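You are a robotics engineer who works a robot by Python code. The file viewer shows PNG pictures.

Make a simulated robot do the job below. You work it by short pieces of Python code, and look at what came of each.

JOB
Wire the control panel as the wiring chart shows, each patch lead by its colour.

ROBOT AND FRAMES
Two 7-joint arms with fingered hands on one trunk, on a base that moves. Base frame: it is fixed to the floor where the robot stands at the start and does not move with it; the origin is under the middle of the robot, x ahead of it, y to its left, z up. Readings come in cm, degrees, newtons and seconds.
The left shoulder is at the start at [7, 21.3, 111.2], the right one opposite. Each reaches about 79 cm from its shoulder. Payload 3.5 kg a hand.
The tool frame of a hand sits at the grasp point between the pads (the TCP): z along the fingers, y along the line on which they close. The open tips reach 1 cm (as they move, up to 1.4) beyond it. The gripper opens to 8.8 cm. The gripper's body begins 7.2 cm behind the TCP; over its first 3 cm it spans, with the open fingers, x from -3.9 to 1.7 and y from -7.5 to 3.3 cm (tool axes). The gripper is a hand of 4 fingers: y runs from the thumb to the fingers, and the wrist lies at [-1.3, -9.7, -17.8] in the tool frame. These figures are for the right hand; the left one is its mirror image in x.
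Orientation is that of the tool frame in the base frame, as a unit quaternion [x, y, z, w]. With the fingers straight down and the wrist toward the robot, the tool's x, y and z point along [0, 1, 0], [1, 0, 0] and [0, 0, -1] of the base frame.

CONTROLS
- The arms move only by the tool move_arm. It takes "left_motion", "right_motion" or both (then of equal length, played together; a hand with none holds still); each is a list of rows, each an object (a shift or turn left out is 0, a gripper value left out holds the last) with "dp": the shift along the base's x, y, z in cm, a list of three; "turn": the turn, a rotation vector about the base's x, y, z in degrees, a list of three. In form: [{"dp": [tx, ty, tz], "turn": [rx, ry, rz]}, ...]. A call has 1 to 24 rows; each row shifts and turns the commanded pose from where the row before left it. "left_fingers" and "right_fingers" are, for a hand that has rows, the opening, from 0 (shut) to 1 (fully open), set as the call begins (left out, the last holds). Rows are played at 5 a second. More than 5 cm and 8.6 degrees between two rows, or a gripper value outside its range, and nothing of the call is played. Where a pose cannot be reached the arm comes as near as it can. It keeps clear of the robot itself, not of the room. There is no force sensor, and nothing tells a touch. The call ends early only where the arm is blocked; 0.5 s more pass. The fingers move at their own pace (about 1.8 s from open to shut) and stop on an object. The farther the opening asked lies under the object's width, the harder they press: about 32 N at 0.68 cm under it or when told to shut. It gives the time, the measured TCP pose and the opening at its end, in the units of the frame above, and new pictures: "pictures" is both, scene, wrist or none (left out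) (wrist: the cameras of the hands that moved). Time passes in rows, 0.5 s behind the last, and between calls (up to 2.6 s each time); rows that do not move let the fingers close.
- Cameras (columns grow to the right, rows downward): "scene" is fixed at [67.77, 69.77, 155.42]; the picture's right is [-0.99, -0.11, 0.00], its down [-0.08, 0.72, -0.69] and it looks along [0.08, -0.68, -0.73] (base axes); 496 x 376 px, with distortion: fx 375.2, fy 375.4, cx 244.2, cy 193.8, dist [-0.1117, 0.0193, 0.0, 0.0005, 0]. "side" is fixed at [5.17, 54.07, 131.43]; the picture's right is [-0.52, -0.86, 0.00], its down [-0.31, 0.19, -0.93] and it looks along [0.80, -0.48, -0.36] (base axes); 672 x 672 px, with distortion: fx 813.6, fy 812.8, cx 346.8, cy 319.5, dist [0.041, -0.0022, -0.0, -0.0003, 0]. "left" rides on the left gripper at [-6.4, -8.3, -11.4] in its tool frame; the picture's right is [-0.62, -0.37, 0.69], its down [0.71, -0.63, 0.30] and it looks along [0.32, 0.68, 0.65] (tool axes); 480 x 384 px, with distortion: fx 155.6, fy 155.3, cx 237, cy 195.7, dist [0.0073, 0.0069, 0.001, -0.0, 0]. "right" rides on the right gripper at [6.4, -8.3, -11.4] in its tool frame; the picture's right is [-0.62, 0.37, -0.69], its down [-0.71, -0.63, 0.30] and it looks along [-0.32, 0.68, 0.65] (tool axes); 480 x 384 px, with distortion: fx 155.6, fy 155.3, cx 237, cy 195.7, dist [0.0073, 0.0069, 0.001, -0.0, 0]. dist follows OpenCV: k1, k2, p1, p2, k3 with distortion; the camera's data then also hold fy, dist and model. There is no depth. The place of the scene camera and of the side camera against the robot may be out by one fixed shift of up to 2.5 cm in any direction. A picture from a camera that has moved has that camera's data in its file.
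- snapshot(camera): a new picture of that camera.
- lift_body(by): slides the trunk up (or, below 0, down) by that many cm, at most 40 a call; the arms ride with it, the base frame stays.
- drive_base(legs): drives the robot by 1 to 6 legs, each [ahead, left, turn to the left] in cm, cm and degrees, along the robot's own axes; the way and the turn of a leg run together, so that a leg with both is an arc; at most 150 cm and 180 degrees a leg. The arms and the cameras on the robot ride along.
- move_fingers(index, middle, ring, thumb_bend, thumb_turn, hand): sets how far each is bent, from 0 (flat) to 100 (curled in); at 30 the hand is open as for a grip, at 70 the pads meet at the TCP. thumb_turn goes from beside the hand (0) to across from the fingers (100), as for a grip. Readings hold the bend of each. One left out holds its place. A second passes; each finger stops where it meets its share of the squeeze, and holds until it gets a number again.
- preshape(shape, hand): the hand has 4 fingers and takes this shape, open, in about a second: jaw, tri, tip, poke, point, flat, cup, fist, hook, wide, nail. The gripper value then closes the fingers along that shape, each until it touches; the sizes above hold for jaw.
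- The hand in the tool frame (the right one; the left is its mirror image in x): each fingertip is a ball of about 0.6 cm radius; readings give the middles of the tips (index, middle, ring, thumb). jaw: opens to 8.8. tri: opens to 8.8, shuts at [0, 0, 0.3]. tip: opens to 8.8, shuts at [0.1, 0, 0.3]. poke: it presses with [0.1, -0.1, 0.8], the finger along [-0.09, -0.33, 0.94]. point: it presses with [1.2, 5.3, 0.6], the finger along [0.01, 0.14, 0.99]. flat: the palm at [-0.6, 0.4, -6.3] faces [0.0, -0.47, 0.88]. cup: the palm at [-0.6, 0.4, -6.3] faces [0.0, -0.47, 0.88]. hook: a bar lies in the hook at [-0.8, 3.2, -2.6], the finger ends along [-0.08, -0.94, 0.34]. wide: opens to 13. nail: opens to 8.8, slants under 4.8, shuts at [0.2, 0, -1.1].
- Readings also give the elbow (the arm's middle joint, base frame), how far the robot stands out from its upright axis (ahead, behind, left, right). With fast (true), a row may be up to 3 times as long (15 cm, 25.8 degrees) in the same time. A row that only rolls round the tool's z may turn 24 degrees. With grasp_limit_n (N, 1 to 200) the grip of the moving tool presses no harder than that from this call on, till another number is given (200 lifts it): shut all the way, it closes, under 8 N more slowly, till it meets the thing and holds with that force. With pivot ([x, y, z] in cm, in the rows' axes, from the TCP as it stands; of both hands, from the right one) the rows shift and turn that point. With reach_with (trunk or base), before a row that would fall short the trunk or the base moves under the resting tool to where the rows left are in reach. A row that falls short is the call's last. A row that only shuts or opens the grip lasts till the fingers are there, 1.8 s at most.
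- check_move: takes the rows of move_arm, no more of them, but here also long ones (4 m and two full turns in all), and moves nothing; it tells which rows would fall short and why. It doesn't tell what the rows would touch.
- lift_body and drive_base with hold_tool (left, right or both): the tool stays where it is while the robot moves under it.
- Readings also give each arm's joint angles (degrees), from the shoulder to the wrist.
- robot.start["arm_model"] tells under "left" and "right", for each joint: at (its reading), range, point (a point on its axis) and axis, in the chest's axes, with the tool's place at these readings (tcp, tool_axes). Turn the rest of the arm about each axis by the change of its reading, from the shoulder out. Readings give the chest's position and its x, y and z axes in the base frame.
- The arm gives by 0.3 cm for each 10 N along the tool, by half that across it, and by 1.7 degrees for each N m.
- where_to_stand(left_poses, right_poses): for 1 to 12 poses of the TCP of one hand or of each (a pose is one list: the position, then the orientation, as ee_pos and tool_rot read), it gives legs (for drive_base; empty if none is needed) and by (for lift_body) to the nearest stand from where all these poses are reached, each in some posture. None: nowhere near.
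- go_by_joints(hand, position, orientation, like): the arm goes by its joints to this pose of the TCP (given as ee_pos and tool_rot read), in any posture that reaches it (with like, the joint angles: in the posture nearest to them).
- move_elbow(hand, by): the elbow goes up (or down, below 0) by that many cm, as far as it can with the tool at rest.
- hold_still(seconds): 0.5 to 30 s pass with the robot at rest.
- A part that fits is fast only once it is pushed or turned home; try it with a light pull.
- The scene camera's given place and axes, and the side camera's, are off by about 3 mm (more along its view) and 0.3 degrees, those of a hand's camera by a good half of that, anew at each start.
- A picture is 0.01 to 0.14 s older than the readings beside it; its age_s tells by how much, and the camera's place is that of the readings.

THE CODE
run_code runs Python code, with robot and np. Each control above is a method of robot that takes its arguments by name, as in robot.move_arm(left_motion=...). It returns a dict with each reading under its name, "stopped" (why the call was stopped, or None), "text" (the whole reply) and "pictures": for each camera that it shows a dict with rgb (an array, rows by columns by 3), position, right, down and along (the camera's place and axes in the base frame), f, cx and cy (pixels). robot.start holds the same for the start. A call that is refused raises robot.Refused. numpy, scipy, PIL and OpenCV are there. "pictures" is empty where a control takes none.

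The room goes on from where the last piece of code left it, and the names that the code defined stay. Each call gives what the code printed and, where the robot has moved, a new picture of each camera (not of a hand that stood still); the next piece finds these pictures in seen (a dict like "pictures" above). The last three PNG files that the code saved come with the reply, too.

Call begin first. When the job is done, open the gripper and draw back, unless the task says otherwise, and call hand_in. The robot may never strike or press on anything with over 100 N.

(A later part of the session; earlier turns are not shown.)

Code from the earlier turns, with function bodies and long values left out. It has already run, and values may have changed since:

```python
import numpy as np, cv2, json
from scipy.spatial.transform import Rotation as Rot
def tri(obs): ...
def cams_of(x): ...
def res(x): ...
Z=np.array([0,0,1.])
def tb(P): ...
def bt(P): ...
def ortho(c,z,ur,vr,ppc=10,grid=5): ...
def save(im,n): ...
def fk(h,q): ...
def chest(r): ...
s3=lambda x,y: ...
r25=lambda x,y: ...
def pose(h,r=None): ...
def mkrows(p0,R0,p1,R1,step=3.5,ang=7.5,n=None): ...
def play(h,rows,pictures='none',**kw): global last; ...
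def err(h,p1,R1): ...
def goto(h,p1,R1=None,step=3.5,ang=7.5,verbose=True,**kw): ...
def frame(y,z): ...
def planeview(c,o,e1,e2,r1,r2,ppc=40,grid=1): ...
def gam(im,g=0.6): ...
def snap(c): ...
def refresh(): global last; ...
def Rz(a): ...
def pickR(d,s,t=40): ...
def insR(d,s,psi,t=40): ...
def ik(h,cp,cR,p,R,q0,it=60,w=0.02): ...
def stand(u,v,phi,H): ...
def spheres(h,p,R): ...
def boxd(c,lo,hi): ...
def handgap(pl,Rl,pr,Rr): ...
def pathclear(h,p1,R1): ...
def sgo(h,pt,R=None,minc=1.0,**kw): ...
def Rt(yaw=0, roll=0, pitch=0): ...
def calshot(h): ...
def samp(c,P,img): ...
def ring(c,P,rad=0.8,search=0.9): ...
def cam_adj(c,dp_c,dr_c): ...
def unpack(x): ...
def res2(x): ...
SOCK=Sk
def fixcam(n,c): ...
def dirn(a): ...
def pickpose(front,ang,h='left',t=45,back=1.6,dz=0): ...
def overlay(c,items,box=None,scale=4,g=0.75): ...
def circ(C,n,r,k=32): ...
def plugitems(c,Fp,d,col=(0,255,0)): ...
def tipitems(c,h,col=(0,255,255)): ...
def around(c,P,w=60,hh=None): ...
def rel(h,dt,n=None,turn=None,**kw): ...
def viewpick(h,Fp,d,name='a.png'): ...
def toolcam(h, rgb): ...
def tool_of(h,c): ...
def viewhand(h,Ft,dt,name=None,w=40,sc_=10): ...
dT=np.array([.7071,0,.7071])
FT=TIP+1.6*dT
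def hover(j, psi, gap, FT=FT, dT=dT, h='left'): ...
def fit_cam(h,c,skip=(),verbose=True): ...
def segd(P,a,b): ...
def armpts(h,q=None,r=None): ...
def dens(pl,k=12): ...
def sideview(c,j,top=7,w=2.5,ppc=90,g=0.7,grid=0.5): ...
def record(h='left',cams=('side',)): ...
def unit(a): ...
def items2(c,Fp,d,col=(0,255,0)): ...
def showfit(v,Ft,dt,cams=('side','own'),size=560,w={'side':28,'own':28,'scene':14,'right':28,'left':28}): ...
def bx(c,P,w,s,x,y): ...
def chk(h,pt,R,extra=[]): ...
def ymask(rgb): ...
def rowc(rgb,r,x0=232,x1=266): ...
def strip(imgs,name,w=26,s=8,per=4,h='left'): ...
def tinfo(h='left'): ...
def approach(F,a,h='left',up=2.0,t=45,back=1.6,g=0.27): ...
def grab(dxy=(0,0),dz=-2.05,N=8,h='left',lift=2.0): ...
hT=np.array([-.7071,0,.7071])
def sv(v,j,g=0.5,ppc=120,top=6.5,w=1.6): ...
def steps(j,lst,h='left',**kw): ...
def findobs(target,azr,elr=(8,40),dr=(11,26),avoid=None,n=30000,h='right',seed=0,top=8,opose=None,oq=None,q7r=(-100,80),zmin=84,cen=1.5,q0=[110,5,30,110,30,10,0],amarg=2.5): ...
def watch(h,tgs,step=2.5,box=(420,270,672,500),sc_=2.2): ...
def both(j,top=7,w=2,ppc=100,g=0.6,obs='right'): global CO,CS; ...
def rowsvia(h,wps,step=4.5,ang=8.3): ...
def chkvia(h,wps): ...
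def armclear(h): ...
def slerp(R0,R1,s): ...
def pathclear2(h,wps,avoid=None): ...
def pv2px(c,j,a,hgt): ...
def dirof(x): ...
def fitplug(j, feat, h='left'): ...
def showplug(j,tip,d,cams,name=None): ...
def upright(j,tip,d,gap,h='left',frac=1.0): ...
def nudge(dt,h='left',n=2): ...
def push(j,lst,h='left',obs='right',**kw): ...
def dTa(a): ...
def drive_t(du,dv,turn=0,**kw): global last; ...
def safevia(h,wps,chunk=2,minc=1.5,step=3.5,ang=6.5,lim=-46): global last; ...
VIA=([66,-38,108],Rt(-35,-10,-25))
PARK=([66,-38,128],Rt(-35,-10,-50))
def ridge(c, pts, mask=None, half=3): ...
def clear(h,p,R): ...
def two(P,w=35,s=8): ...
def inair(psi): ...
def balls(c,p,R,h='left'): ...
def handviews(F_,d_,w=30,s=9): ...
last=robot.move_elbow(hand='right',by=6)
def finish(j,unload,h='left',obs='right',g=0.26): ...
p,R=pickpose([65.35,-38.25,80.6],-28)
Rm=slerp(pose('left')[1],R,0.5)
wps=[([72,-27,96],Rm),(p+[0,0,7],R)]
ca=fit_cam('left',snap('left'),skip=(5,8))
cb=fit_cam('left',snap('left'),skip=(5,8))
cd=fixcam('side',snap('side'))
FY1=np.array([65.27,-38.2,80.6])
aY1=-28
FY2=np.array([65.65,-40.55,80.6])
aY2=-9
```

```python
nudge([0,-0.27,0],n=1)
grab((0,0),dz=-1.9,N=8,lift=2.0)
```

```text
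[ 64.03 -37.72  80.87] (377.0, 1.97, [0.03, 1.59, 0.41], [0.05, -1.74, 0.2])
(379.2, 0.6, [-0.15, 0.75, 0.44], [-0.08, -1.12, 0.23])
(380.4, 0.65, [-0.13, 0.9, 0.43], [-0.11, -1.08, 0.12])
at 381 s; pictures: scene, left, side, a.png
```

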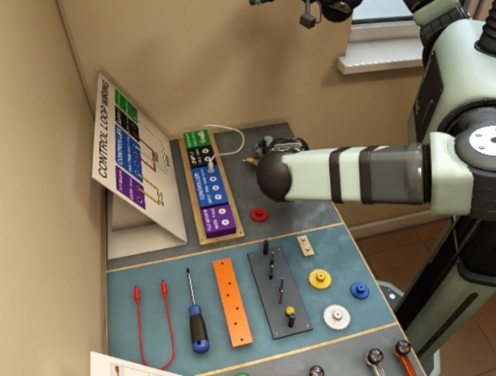

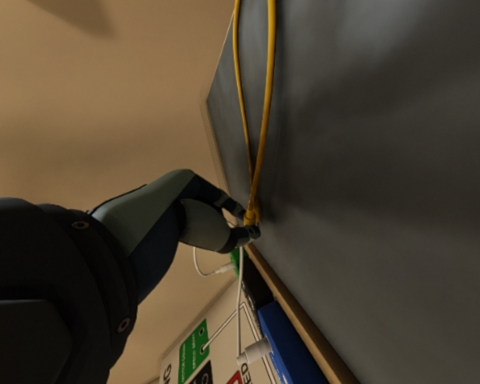

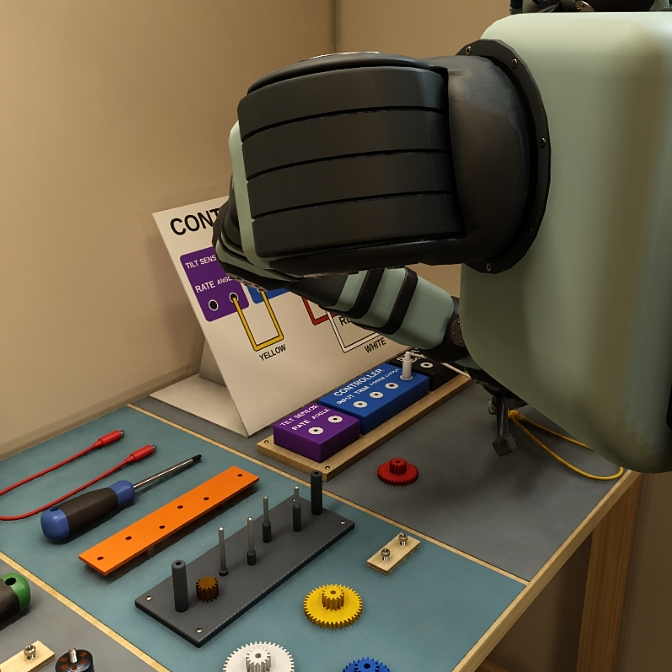

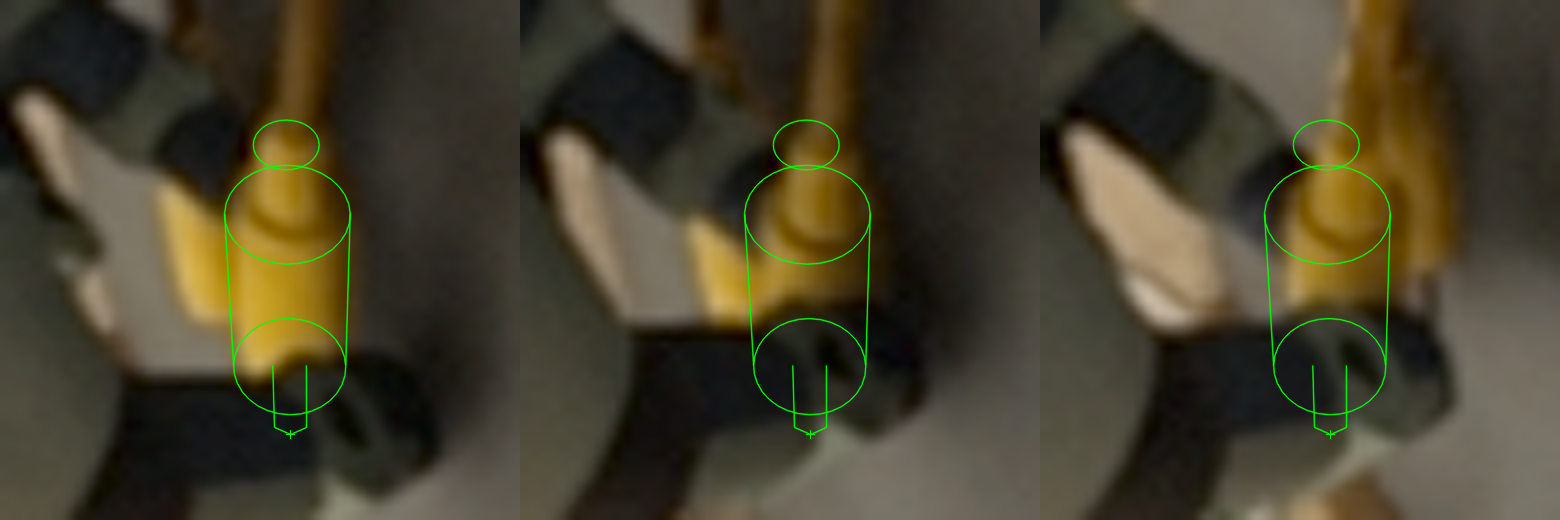

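```python
FT1=FT+0.15*hT;dT1=dT.copy()
ph,Rh=hover(2,45,2.0,FT1,dT1);p,R=pose('left');p=tb(p)
wps=[(p+[1,1.5,4.5],slerp(R,Rh,0.15)),([70,-31,91],slerp(R,Rh,0.55)),(ph+[-1,0,1.5],Rh)]
print(ph,pathclear2('left',wps+[(ph,Rh)]),chkvia('left',wps+[(ph,Rh)]))
watch('left',wps,step=2,box=(300,280,672,520),sc_=1.5)
```

```text
[ 77.55 -24.5   89.1 ] {'table': 1.9, 'panel': 4.4, 'wall': 17.3, 'back': 22.5, 'chart': 7.3, 'posts': 10.6, 'other': 18.7} every row is in reach
left at [ 65.06 -36.07  87.17] err [0.11 0.13 0.13] [0.15 0.32 0.02] q [72.3, 6.2, 72.4, 91.4, 12.4, 40.9, -125.5] elbow [ 71.8    2.59 112.91] gap 0.68
left at [ 69.88 -30.93  91.16] err [ 0.12 -0.07 -0.16] [-0.06  0.02  0.08] q [68.0, 24.2, 91.0, 98.4, 26.8, 28.1, -90.1] elbow [ 74.47  11.07 112.29] gap 0.68
left at [ 76.62 -24.59  90.65] err [-0.07  0.09 -0.05] [ 0.11 -0.04  0.04] q [56.5, 38.1, 104.6, 92.1, 28.2, 6.8, -58.0] elbow [ 73.59  19.3  109.74] gap 0.69
at 389 s; pictures: scene, left, side, b.png, a.png
```

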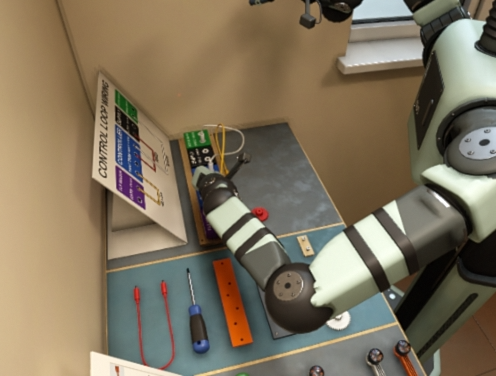

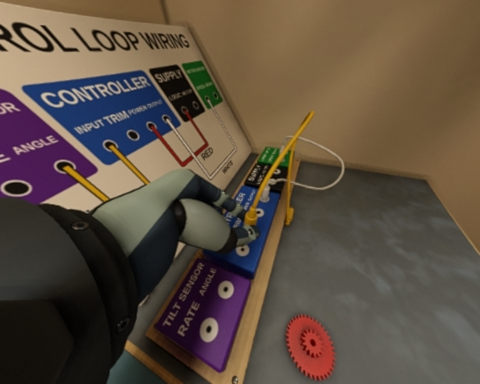

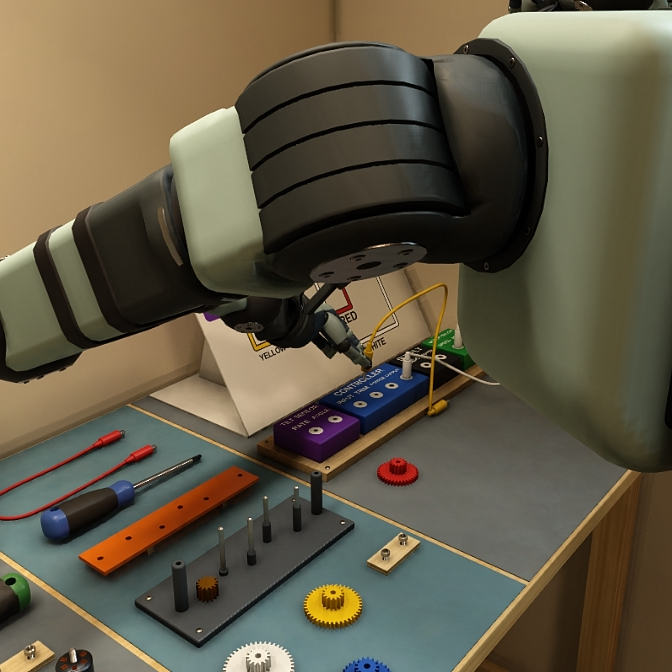

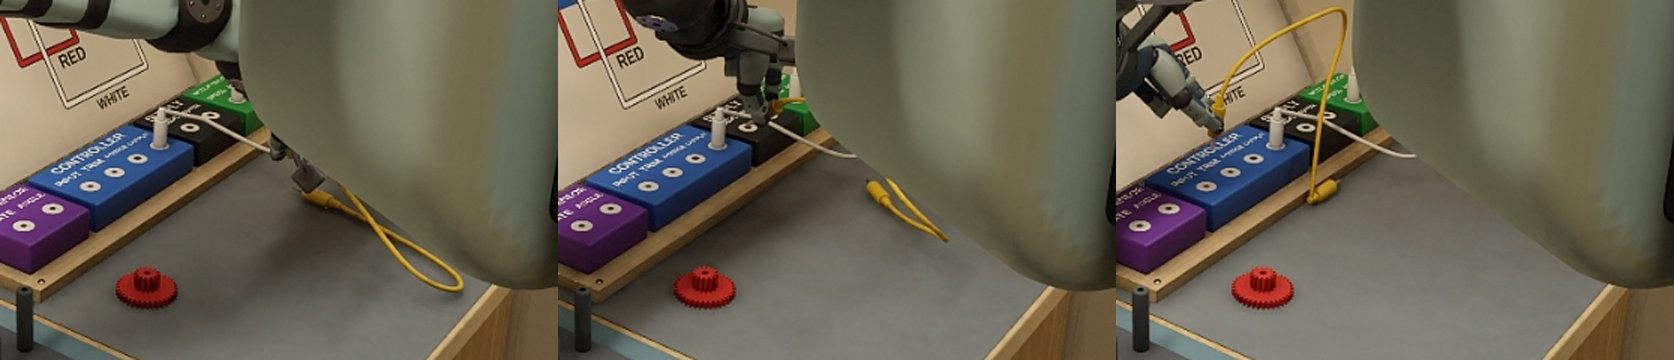

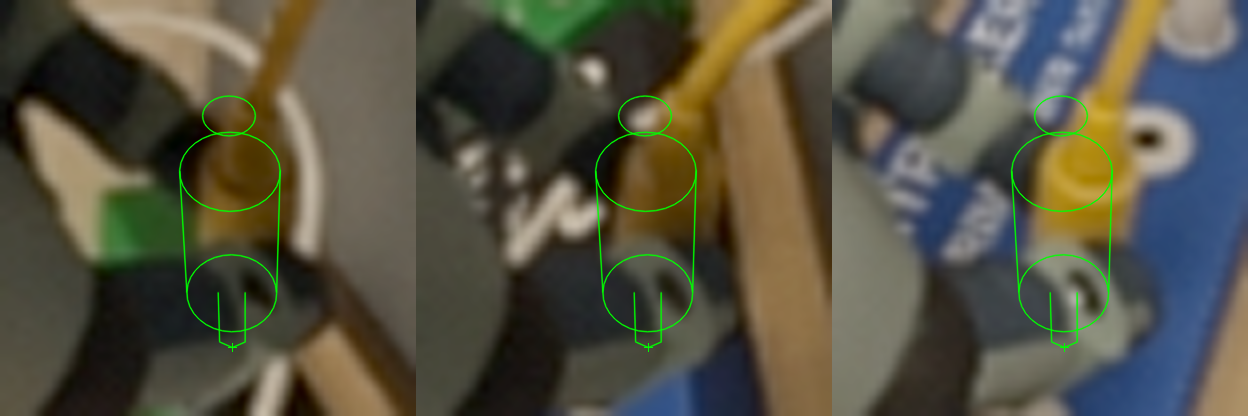

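```python
sgo('left',ph,Rh,step=1.5);refresh()
cl=fit_cam('left',snap('left'),skip=(2,5,8));cd=fixcam('side',snap('side'));cs=fixcam('scene',snap('scene'))
Pc=bt([73,-32,89])
save(np.hstack([overlay(cl,[],around(cl,Pc,90),3),overlay(cd,[],around(cd,Pc,90),3),overlay(cs,[],around(cs,Pc,45),6)]),'a.png')
print([around(c,Pc,w)[:2] for c,w in((cl,90),(cd,90),(cs,45))])
```

```text
left at [ 77.48 -24.54  88.97] err [0.06 0.04 0.13] [ 0.11 -0.04  0.04] q [55.9, 37.2, 103.5, 88.2, 26.6, 4.3, -60.1] elbow [ 73.18  18.91 109.35] gap 0.69
left sockets [0, 1, 4] corr [-0.04  0.08  0.04 -0.04  0.01  0.04] cost 0.8
[(212, 95), (332, 266), (182, 115)]
at 391 s; pictures: scene, left, side, a.png
```

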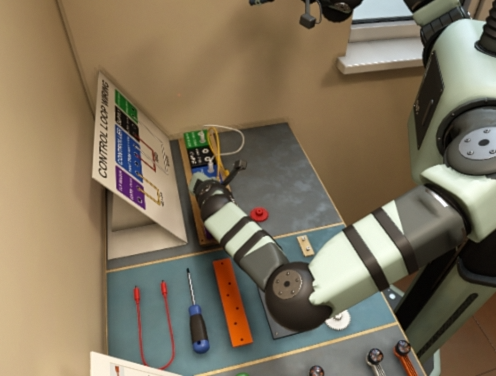

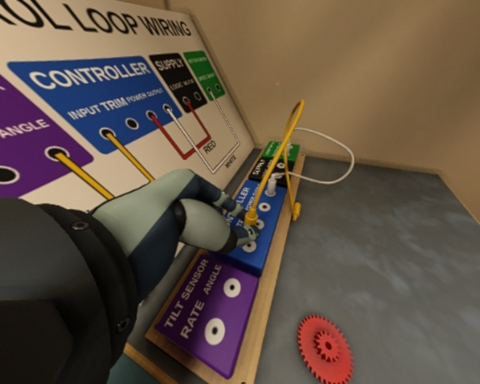

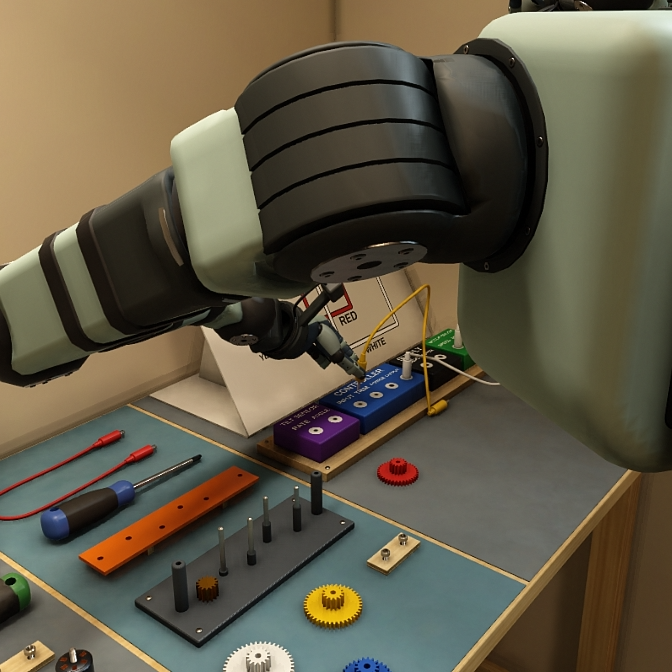

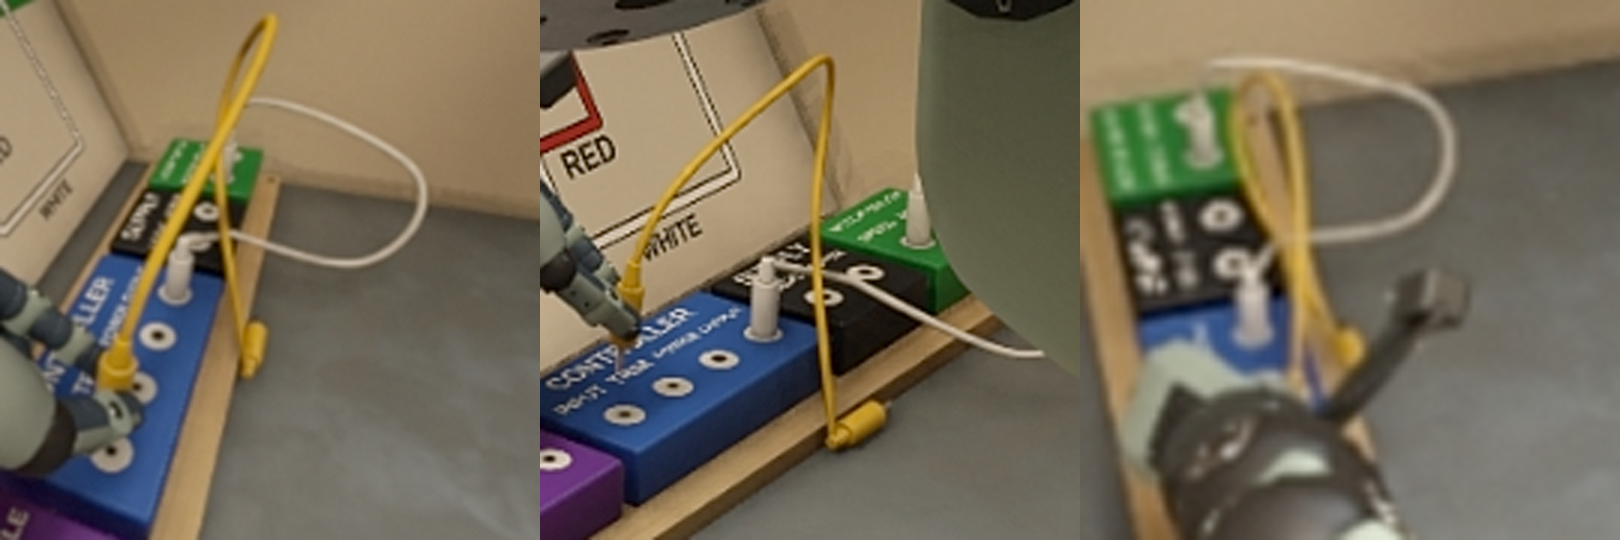

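```python
ap,e=tri([(cl,bx(cl,Pc,90,3,268,17)),(cd,bx(cd,Pc,90,3,285,58)),(cs,bx(cs,Pc,45,6,175,76))]);print(tb(ap),e)
en,e=tri([(cl,bx(cl,Pc,90,3,248,372)),(cd,bx(cd,Pc,90,3,295,442))]);print(tb(en),e)
LEAD=np.vstack([dens([(77.2,-24.6,91),(76,-26.5,94),(75,-31,96.5),tb(ap),(75.5,-38,92),(74,-35,87),tb(en)],5),dens([(77.3,-35,87.4),(74.5,-39,86),(66,-45,83),(64,-50,85),(67,-53,88),(76,-49,90)],5)])
G=findobs(SOCK[2]+Z*1.5,(0,55),elr=(8,32),dr=(9,18),avoid=LEAD,n=20000,top=10)
```

```text
[ 75.76 -36.92  96.71] [0.28, 0.1, 0.22]
[ 72.51 -33.71  80.46] [0.0, 0.0]
0 score 6.9 az 38 el 8 D 13.6 [ 70. 111.] tcp [ 67.64 -17.91  91.27] y [-0.18  0.74 -0.65] z [0.64 0.59 0.49] q [ 48.  39.  87.  85.   2. -48.  79.] elbow [ 34. -44. 106.]
1 score 7.2 az 54 el 24 D 16.1 [60. 72.] tcp [ 63.29 -21.84  91.33] y [-0.36  0.41 -0.84] z [0.31 0.9  0.31] q [ 70.  38.  71.  80.  27. -62.  57.] elbow [ 39. -47. 113.]
2 score 7.2 az 45 el 13 D 16.2 [63. 67.] tcp [ 64.08 -20.88  92.75] y [-0.24  0.7  -0.67] z [0.48 0.69 0.54] q [ 51.  42.  88.  82.  15. -62.  67.] elbow [ 34. -46. 108.]
3 score 7.5 az 51 el 21 D 14.6 [ 78. 100.] tcp [ 66.85 -19.85  92.7 ] y [-0.39  0.6  -0.7 ] z [0.55 0.76 0.34] q [ 60.  40.  84.  84.  21. -54.  78.] elbow [ 37. -46. 110.]
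4 score 8.1 az 55 el 8 D 14.5 [ 89. 112.] tcp [ 66.01 -21.44  90.87] y [-0.31  0.66 -0.68] z [0.44 0.73 0.51] q [ 54.  34.  88.  69.  28. -69.  59.] elbow [ 38. -44. 107.]
5 score 8.1 az 53 el 19 D 17.6 [71. 69.] tcp [ 65.38 -23.26  96.18] y [-0.42  0.72 -0.56] z [0.55 0.69 0.47] q [ 54.  43.  95.  81.  29. -66.  76.] elbow [ 34. -46. 109.]
6 score 8.4 az 26 el 15 D 15.1 [99. 95.] tcp [ 68.19 -16.1   90.39] y [ 0.06  0.6  -0.8 ] z [0.7  0.54 0.46] q [ 51.  40.  74.  96. -16. -24.  73.] elbow [ 35. -45. 107.]
7 score 8.4 az 54 el 25 D 13.6 [200.  54.] tcp [ 68.61 -19.2   93.54] y [ 0.1   0.67 -0.73] z [0.34 0.67 0.66] q [ 50.  34.  86.  75.  -1. -60.  58.] elbow [ 37. -43. 106.]
8 score 8.4 az 3 el 28 D 17.1 [96. 63.] tcp [ 75.92 -28.57 100.41] y [0.69 0.7  0.17] z [ 0.72 -0.69 -0.07] q [104.  -8.  31. 112.  53.  98. -55.] elbow [ 54. -31. 128.]
9 score 8.5 az 49 el 14 D 16.0 [97. 83.] tcp [ 65.35 -21.06  92.47] y [-0.21  0.68 -0.71] z [0.49 0.7  0.52] q [ 53.  41.  86.  81.  13. -60.  68.] elbow [ 35. -46. 108.]
243
at 391 s; pictures: none, as the robot has not moved
```

```python
G0=G
G=findobs(SOCK[2]+Z*1.5,(5,50),elr=(8,30),dr=(9,20),avoid=LEAD,n=50000,top=14,q7r=(-150,20),seed=1)
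```

```text
0 score 6.6 az 45 el 10 D 14.2 [ 65. 312.] tcp [ 70.53 -20.58  93.86] y [-0.71  0.62  0.33] z [ 0.58  0.78 -0.23] q [  63.   20.   62.   49.  -64.  -80. -136.] elbow [ 45. -40. 109.]
1 score 6.8 az 46 el 13 D 15.2 [ 62. 324.] tcp [ 68.58 -20.14  92.46] y [-0.78  0.61  0.16] z [ 0.54  0.78 -0.33] q [  77.   18.   36.   58.  -69.  -67. -145.] elbow [ 47. -41. 114.]
2 score 7.5 az 34 el 10 D 15.4 [ 91. 330.] tcp [ 70.93 -19.9   93.5 ] y [-0.55  0.71  0.43] z [ 0.65  0.69 -0.32] q [  73.   22.   45.   63.  -63.  -58. -136.] elbow [ 45. -42. 112.]
3 score 7.5 az 11 el 10 D 16.7 [ 62. 321.] tcp [ 73.28 -24.72  97.46] y [-0.09  0.49  0.87] z [ 0.93  0.36 -0.11] q [  52.   34.   70.   77.  -65.  -35. -132.] elbow [ 37. -43. 106.]
4 score 7.8 az 32 el 13 D 16.2 [ 64. 294.] tcp [ 72.4  -22.07  96.19] y [-0.41  0.74  0.53] z [ 0.77  0.59 -0.23] q [  71.   28.   50.   69.  -63.  -50. -137.] elbow [ 42. -44. 112.]
5 score 7.8 az 28 el 11 D 15.8 [ 96. 328.] tcp [ 72.39 -21.    94.95] y [-0.37  0.69  0.62] z [ 0.71  0.65 -0.29] q [  67.   26.   55.   65.  -61.  -55. -129.] elbow [ 43. -43. 110.]
6 score 7.9 az 41 el 24 D 16.7 [ 72. 314.] tcp [ 69.34 -19.48  93.19] y [-0.69  0.71  0.15] z [ 0.56  0.65 -0.51] q [  93.   13.   18.   73.  -63.  -48. -145.] elbow [ 49. -40. 122.]
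7 score 8.0 az 48 el 8 D 15.3 [ 65. 261.] tcp [ 71.09 -22.75  95.  ] y [-0.67  0.68  0.3 ] z [ 0.68  0.72 -0.11] q [  61.   23.   66.   50.  -67.  -77. -140.] elbow [ 43. -41. 108.]
8 score 8.1 az 32 el 14 D 16.3 [ 86. 319.] tcp [ 70.48 -19.64  93.48] y [-0.53  0.78  0.33] z [ 0.69  0.63 -0.37] q [  83.   21.   29.   73.  -64.  -45. -144.] elbow [ 46. -43. 117.]
9 score 8.1 az 25 el 18 D 16.6 [ 88. 325.] tcp [ 71.05 -18.13  93.08] y [-0.43  0.86  0.28] z [ 0.72  0.51 -0.46] q [  92.   15.   19.   84.  -62.  -29. -146.] elbow [ 48. -41. 121.]
10 score 8.3 az 43 el 23 D 17.3 [ 78. 318.] tcp [ 71.29 -21.33  95.75] y [-0.54  0.7   0.47] z [ 0.52  0.72 -0.47] q [  78.   22.   47.   61.  -59.  -65. -125.] elbow [ 46. -43. 115.]
11 score 8.3 az 35 el 28 D 17.0 [ 84. 318.] tcp [ 69.4  -18.36  92.02] y [-0.64  0.76  0.06] z [ 0.58  0.54 -0.62] q [ 101.    5.    9.   82.  -60.  -35. -147.] elbow [ 51. -37. 125.]
12 score 8.4 az 33 el 21 D 18.1 [ 64. 312.] tcp [ 69.41 -19.84  94.85] y [-0.55  0.8   0.25] z [ 0.68  0.6  -0.43] q [  93.   19.   20.   82.  -63.  -40. -147.] elbow [ 47. -43. 122.]
13 score 8.5 az 29 el 12 D 17.0 [ 73. 294.] tcp [ 71.85 -22.21  96.  ] y [-0.36  0.76  0.54] z [ 0.8   0.55 -0.23] q [  73.   30.   46.   74.  -63.  -44. -140.] elbow [ 42. -45. 113.]
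1082
at 391 s; pictures: none, as the robot has not moved
```

```python
g=G[4];OB2=(tb(g[5]),g[6])
wps=[([64,-36,116],slerp(pose('right')[1],OB2[1],0.5)),(OB2[0]+[-6,-5,5],OB2[1]),OB2]
print(pathclear2('right',wps,LEAD),chkvia('right',wps))
print(np.degrees(np.linalg.norm(Rot.from_matrix(OB2[1]@pose('right')[1].T).as_rotvec())))
```

```text
{'table': 6.5, 'panel': 10.5, 'wall': 7.6, 'back': 34.0, 'chart': 19.1, 'posts': 16.5, 'other': 4.5, 'lead': 3.7} right hand would fall short: row 1, 2, 3, 4, 5, 6, 7 (row 1: joint 4, 5 at its end (1 is at the shoulder); short by 2.4 cm and 11.0 degrees; another p
115.96485397009754
at 391 s; pictures: scene, side
```

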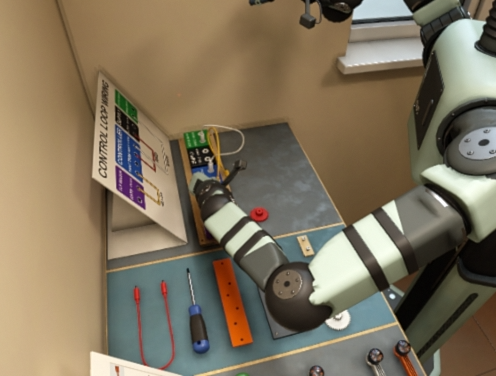

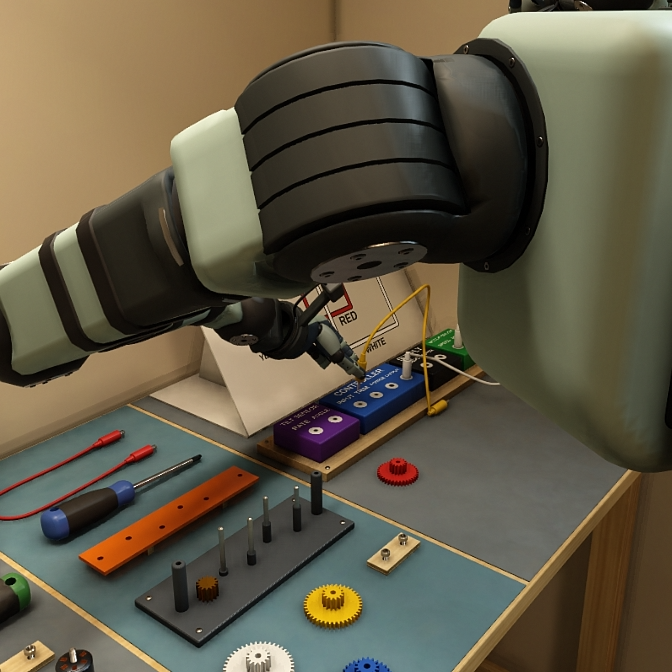

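```python
def jpath(h,qs,n=4):
    cp,cR=chest(last);q0=np.array(last[h+'_joint angles']);out=[]
    for q1 in qs:
        for s in np.linspace(0,1,n+1)[1:]:
            q=q0+(np.array(q1)-q0)*s;p,R,ps,_=fk(h,q);out.append((tb(cp+cR@p),cR@R));print(q.round(),out[-1][0].round(1),'elbow',tb(cp+cR@ps[3]).round(1))
        q0=np.array(q1,float)
    return out
pre=(OB2[0]+[-5,-5,6],OB2[1]);qpre=ik('right',*chest(last),bt(pre[0]),pre[1],g[7])[0]
wps=jpath('right',[qpre],6)+[OB2]
print(pathclear2('right',wps,LEAD),chkvia('right',wps))
```

```text
[ 129.   34.   43.  130.  -78.   86. -139.] [ 72.1 -37.4 130.5] elbow [ 37.9 -44.7 137. ]
[ 120.   36.   43.  121.  -74.   59. -139.] [ 76.4 -36.  130.6] elbow [ 38.8 -46.2 133.2]
[ 111.   38.   43.  113.  -71.   31. -139.] [ 78.5 -33.4 127.6] elbow [ 39.2 -47.3 129.3]
[ 101.   40.   44.  104.  -67.    3. -139.] [ 78.1 -30.5 121.2] elbow [ 39.1 -48.1 125.4]
[  92.   41.   44.   95.  -64.  -25. -139.] [ 74.6 -28.1 112.2] elbow [ 38.3 -48.5 121.6]
[  83.   43.   44.   87.  -60.  -52. -139.] [ 67.4 -27.1 102.2] elbow [ 37.1 -48.6 118. ]
{'table': 6.5, 'panel': 10.5, 'wall': 7.6, 'back': 28.2, 'chart': 19.1, 'posts': 16.5, 'other': 4.5, 'lead': 3.7} every row is in reach
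at 391 s; pictures: scene, side
```

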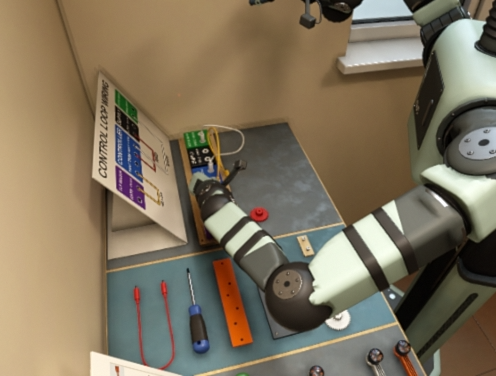

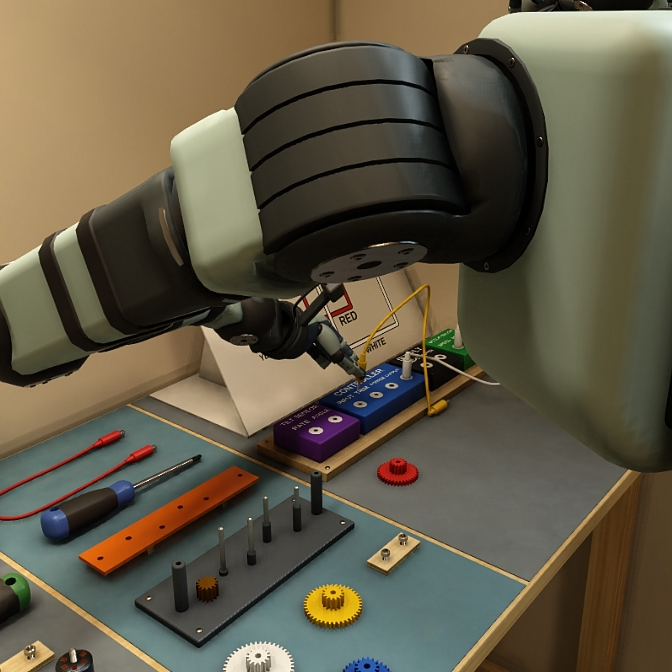

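```python
wps2=[(p+[0,min(i+1,3)*1.0 if i<5 else 1.0,0],R) for i,(p,R) in enumerate(wps[:-1])]+[OB2]
print(pathclear2('right',wps2,LEAD))
safevia('right',wps2,lim=-47.5,chunk=3)
refresh();save(both(2,top=8,w=2.2,ppc=95),'a.png')
```

```text
{'table': 6.5, 'panel': 10.5, 'wall': 8.6, 'back': 28.2, 'chart': 19.1, 'posts': 16.5, 'other': 4.5, 'lead': 3.7}
right at [ 72.   -36.5  130.78] err [ 0.12  0.08 -0.26] [ 0.12 -0.32  0.21] [130.2, 35.5, 45.5, 131.9, -66.2, 88.9, -131.0] elbow [ 36.77 -44.68 137.67] worst -44.9
right at [ 76.44 -33.88 130.57] err [-0.05 -0.07  0.06] [-0.09  0.23 -0.1 ] [152.5, -17.3, -7.8, 124.1, -67.1, 86.3, -62.6] elbow [ 44.26 -21.45 146.55] worst -29.3
right at [ 78.51 -30.37 127.6 ] err [-0.02 -0.06  0.  ] [ 0.15  0.06 -0.4 ] [142.8, -14.4, 16.0, 118.1, 51.6, 104.2, 25.9] elbow [ 47.42 -23.66 143.7 ] worst -24.4
right at [ 78.46 -29.01 124.33] err [-0.35  1.52 -3.11] [-6.33 -0.34  7.69] [135.3, -16.9, 10.4, 114.4, 54.8, 115.6, 29.3] elbow [ 49.87 -23.87 140.63] worst -24.2
right at [ 78.46 -29.03 124.33] err [ -3.88   3.96 -12.14] [-17.52   1.91  25.36] [135.3, -16.9, 10.4, 114.4, 54.8, 115.6, 29.3] elbow [ 49.87 -23.87 140.63] worst -23.9
right at [ 78.46 -29.03 124.33] err [-11.06   2.96 -22.14] [-25.47   6.5   45.41] [135.3, -16.9, 10.4, 114.4, 54.8, 115.6, 29.3] elbow [ 49.87 -23.87 140.63] worst -23.9
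right at [ 78.46 -29.03 124.33] err [ -6.07   6.96 -28.14] [-25.47   6.5   45.41] [135.3, -16.9, 10.4, 114.4, 54.8, 115.6, 29.3] elbow [ 49.87 -23.87 140.63] worst -23.9
no sockets
at 406 s; pictures: scene, right, side, a.png
```

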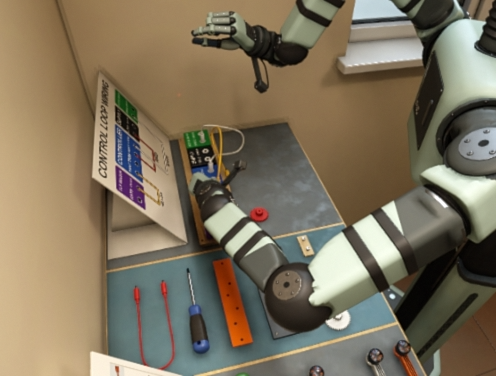

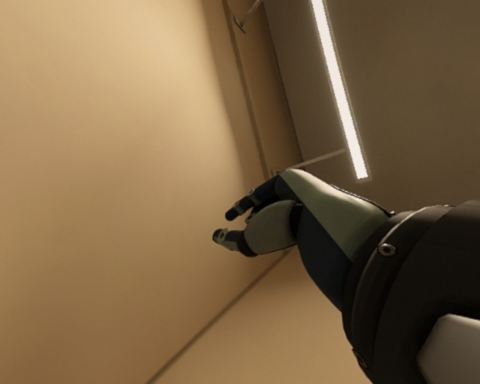

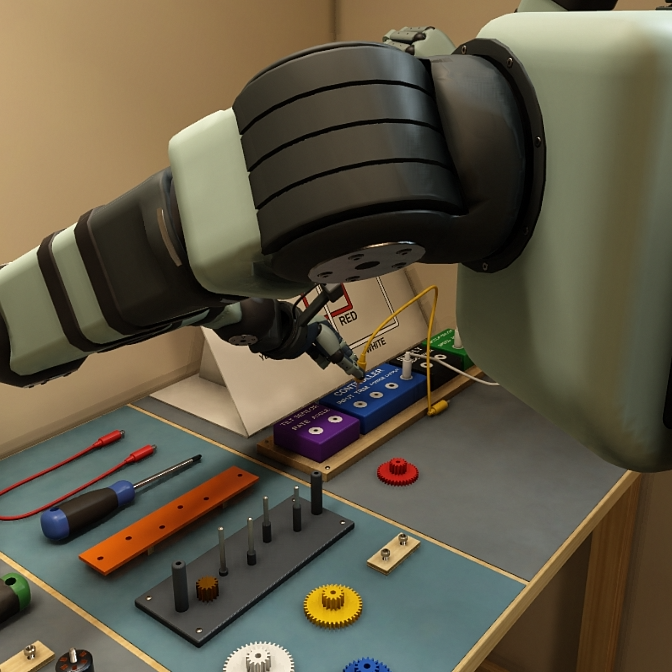

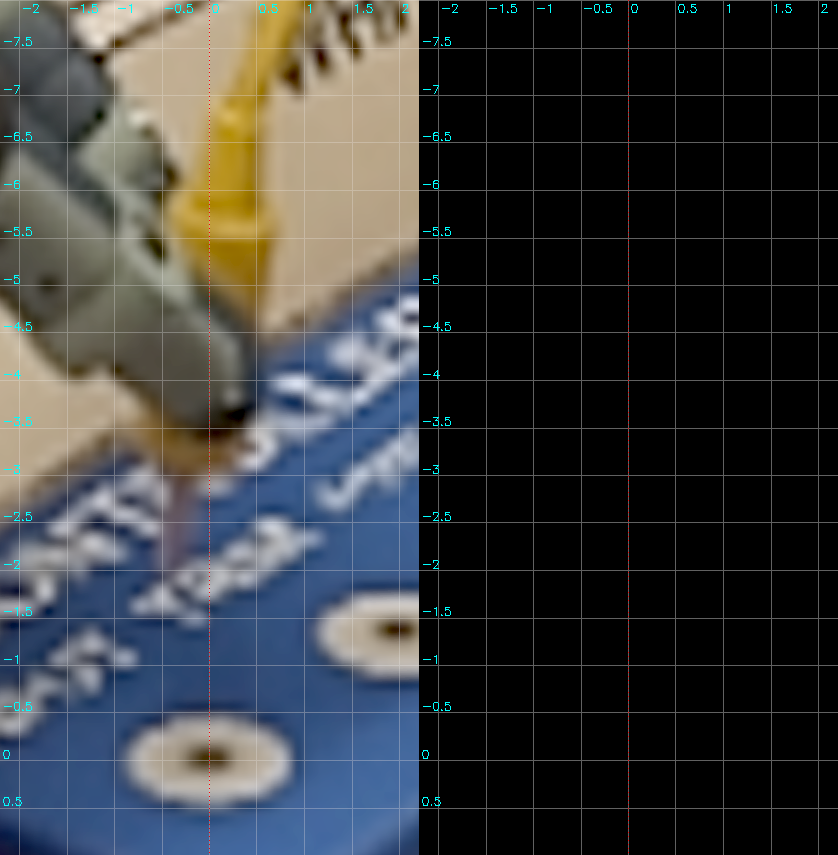

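```python
g=G0[8];OB2=(tb(g[5]),g[6])
pre=(OB2[0]+[-3,0,7],OB2[1]);qpre=ik('right',*chest(last),bt(pre[0]),pre[1],g[7])[0]
wps=jpath('right',[qpre],4)+[OB2]
print(pathclear2('right',wps,LEAD));tx=chkvia('right',wps);print(tx)
def safevia2(h,wps,lim=-47.5,chunk=3,**kw):
    for w in wps:
        safevia(h,[w],lim=lim,chunk=chunk,**kw)
        if np.linalg.norm(tb(pose(h)[0])-w[0])>1.0: raise Exception('fell short')
if tx.startswith('every'):
    safevia2('right',wps)
    refresh();save(both(2,top=8,w=2.2,ppc=95),'a.png')
```

```text
[130. -12.  17. 118.  53. 111.   5.] [ 77.7 -30.3 119.4] elbow [ 50.8 -26.9 139.3]
[125.  -7.  24. 121.  51. 107. -20.] [ 76.5 -30.6 114.6] elbow [ 51.1 -29.6 137.6]
[121.  -2.  32. 125.  48. 102. -44.] [ 74.8 -30.  110.5] elbow [ 51.2 -32.2 135.7]
[116.   3.  39. 128.  46.  98. -69.] [ 72.9 -28.6 107.4] elbow [ 51.  -34.7 133.6]
{'table': 10.8, 'panel': 14.2, 'wall': 19.2, 'back': 28.3, 'chart': 18.3, 'posts': 16.8, 'other': 3.9, 'lead': 3.3}
every row is in reach
right at [ 77.8  -30.48 119.22] err [-0.08  0.17  0.19] [-0.18  0.11 -0.13] [129.9, -10.5, 18.4, 117.9, 55.4, 112.2, 6.2] elbow [ 50.45 -27.74 138.99] worst -27.7
right at [ 76.67 -30.52 114.83] err [-0.16 -0.08 -0.22] [-0.3  -0.42 -0.21] [124.8, -4.6, 27.3, 121.8, 56.0, 107.1, -17.8] elbow [ 50.54 -30.48 137.19] worst -30.5
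right at [ 74.69 -30.08 110.49] err [0.12 0.12 0.04] [0.66 0.32 0.01] [117.9, 1.6, 35.4, 125.3, 55.7, 104.3, -43.5] elbow [ 50.72 -33.83 134.39] worst -33.8
right at [ 72.77 -28.47 107.46] err [ 0.15 -0.1  -0.05] [-0.01  0.03  0.1 ] [112.1, 6.7, 43.8, 128.8, 54.9, 99.1, -67.4] elbow [ 50.35 -36.65 132.46] worst -36.7
right at [ 76.06 -28.6  100.23] err [-0.14  0.03  0.18] [-0.22  0.18 -0.13] [103.5, -6.8, 32.1, 112.0, 54.3, 99.4, -54.9] elbow [ 54.21 -31.09 127.12] worst -31.1
right sockets [3] corr [ 0.08 -0.02  0.09 -0.01  0.03  0.01] cost 0.8
at 412 s; pictures: scene, right, side, a.png
```

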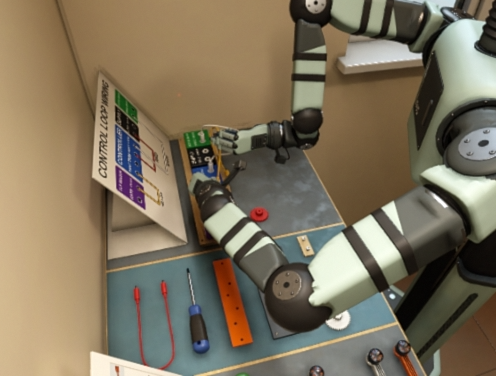

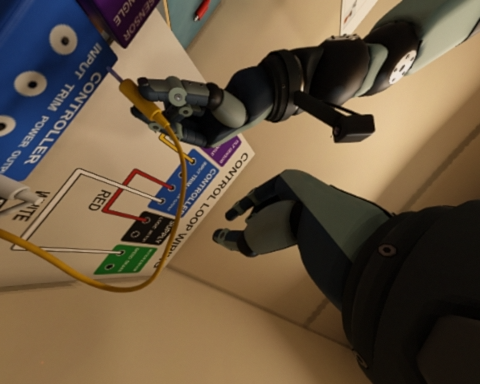

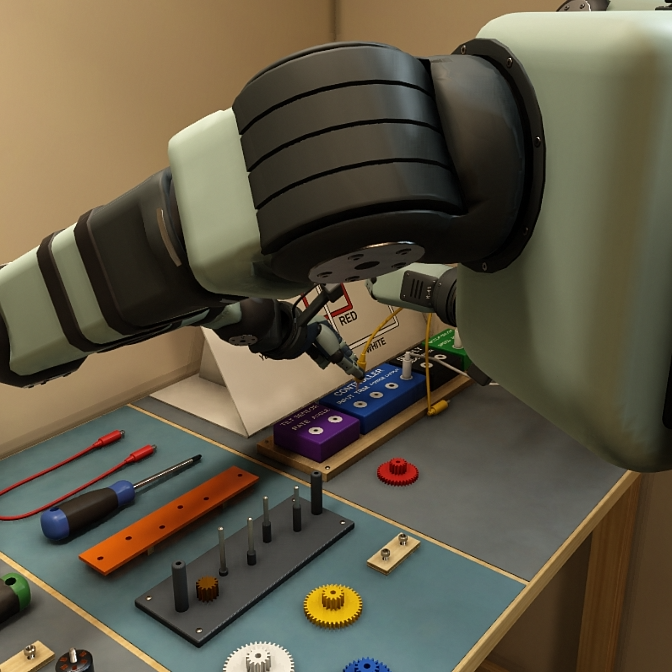

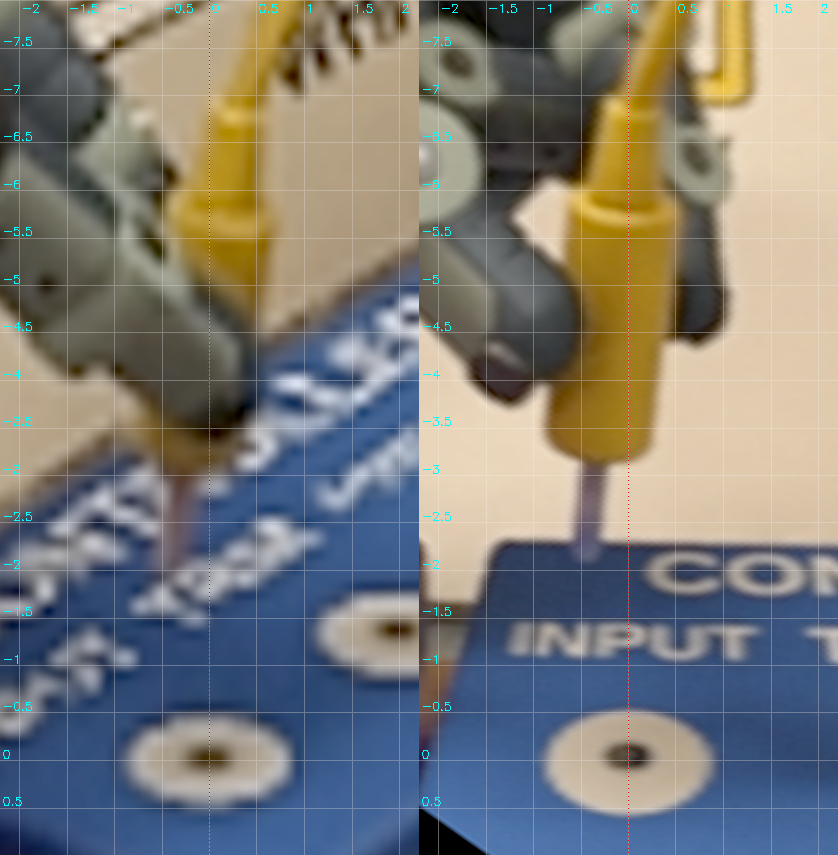

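```python
tip,d=fitplug(2,[(CS,0,-.43,2.0,.5),(CS,1.4,-.24,3.3,.3),(CS,4,.14,5.8,.5),(CS,5,.3,6.8,1),(CO,0,-.44,2.08,.7),(CO,1.4,-.32,3.4,.5),(CO,4,-.04,5.88,.5),(CO,5,.02,6.83,1)])
upright(2,tip,d,0.7)
print(tinfo(),tb(pose('left')[1].T))
save(both(2,top=6.3,w=1.5,ppc=140),'a.png')
```

```text
tip [0.23 0.44 1.96] tilt deg [6.8  5.52] res [-0.02 -0.07  0.   -0.02  0.01  0.02  0.01  0.02  0.02  0.    0.02 -0.01 -0.03 -0.01  0.    0.02]
(412.9, 0.58, [-0.13, 0.9, 0.43], [-0.07, -1.05, 0.26]) [[ 0.41  0.43 -0.8 ]
 [ 0.71 -0.71 -0.02]
 [-0.58 -0.56 -0.6 ]]
right sockets [3] corr [ 0.08 -0.02  0.09 -0.01  0.03  0.01] cost 0.8
at 413 s; pictures: scene, left, side, a.png
```

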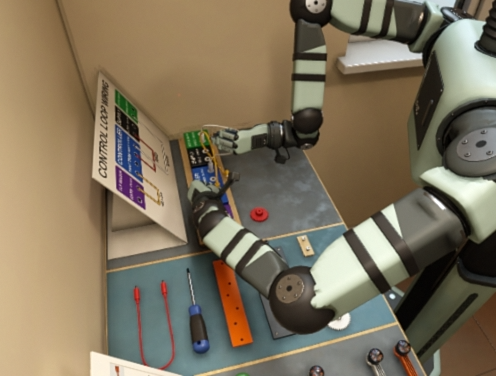

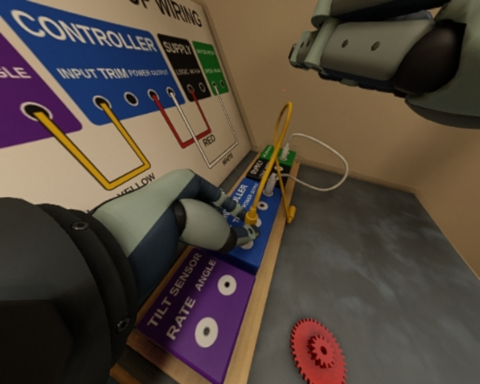

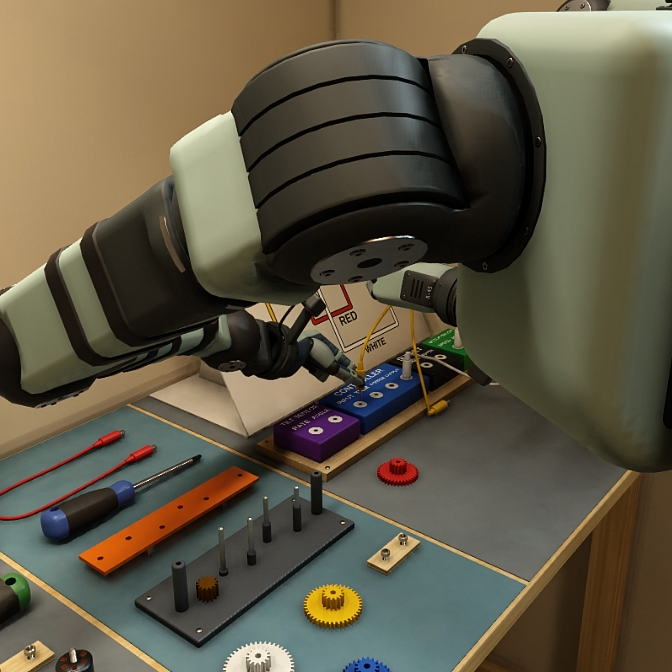

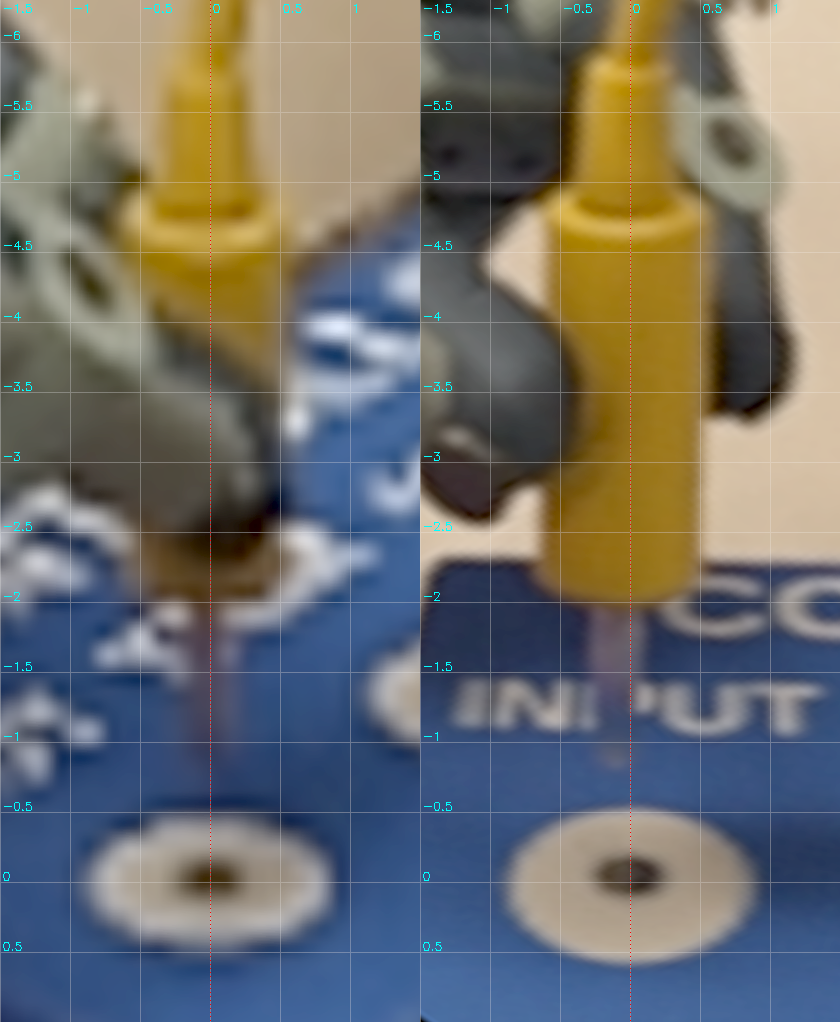

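```python
tip,d=fitplug(2,[(CS,0,0.0,0.8,.3),(CS,1.4,-.02,2.25,.3),(CS,4,-.03,4.8,.5),(CS,5,0.0,5.75,1),(CO,0,-.1,0.8,.7),(CO,1.4,-.07,2.25,.5),(CO,4,-.01,4.85,.5),(CO,5,.0,5.82,1)])
nudge([-tip[0],-tip[1],0.15-tip[2]])
save(both(2,top=5.6,w=1.5,ppc=150),'a.png')
```

```text
tip [-0.04  0.09  0.81] tilt deg [-0.51  0.87] res [-0.02 -0.01  0.   -0.02  0.02 -0.   -0.01  0.05  0.01 -0.01  0.   -0.03 -0.02 -0.02 -0.01 -0.01]
right sockets [3] corr [ 0.08 -0.02  0.09 -0.01  0.03  0.01] cost 0.8
at 414 s; pictures: scene, left, side, a.png
```

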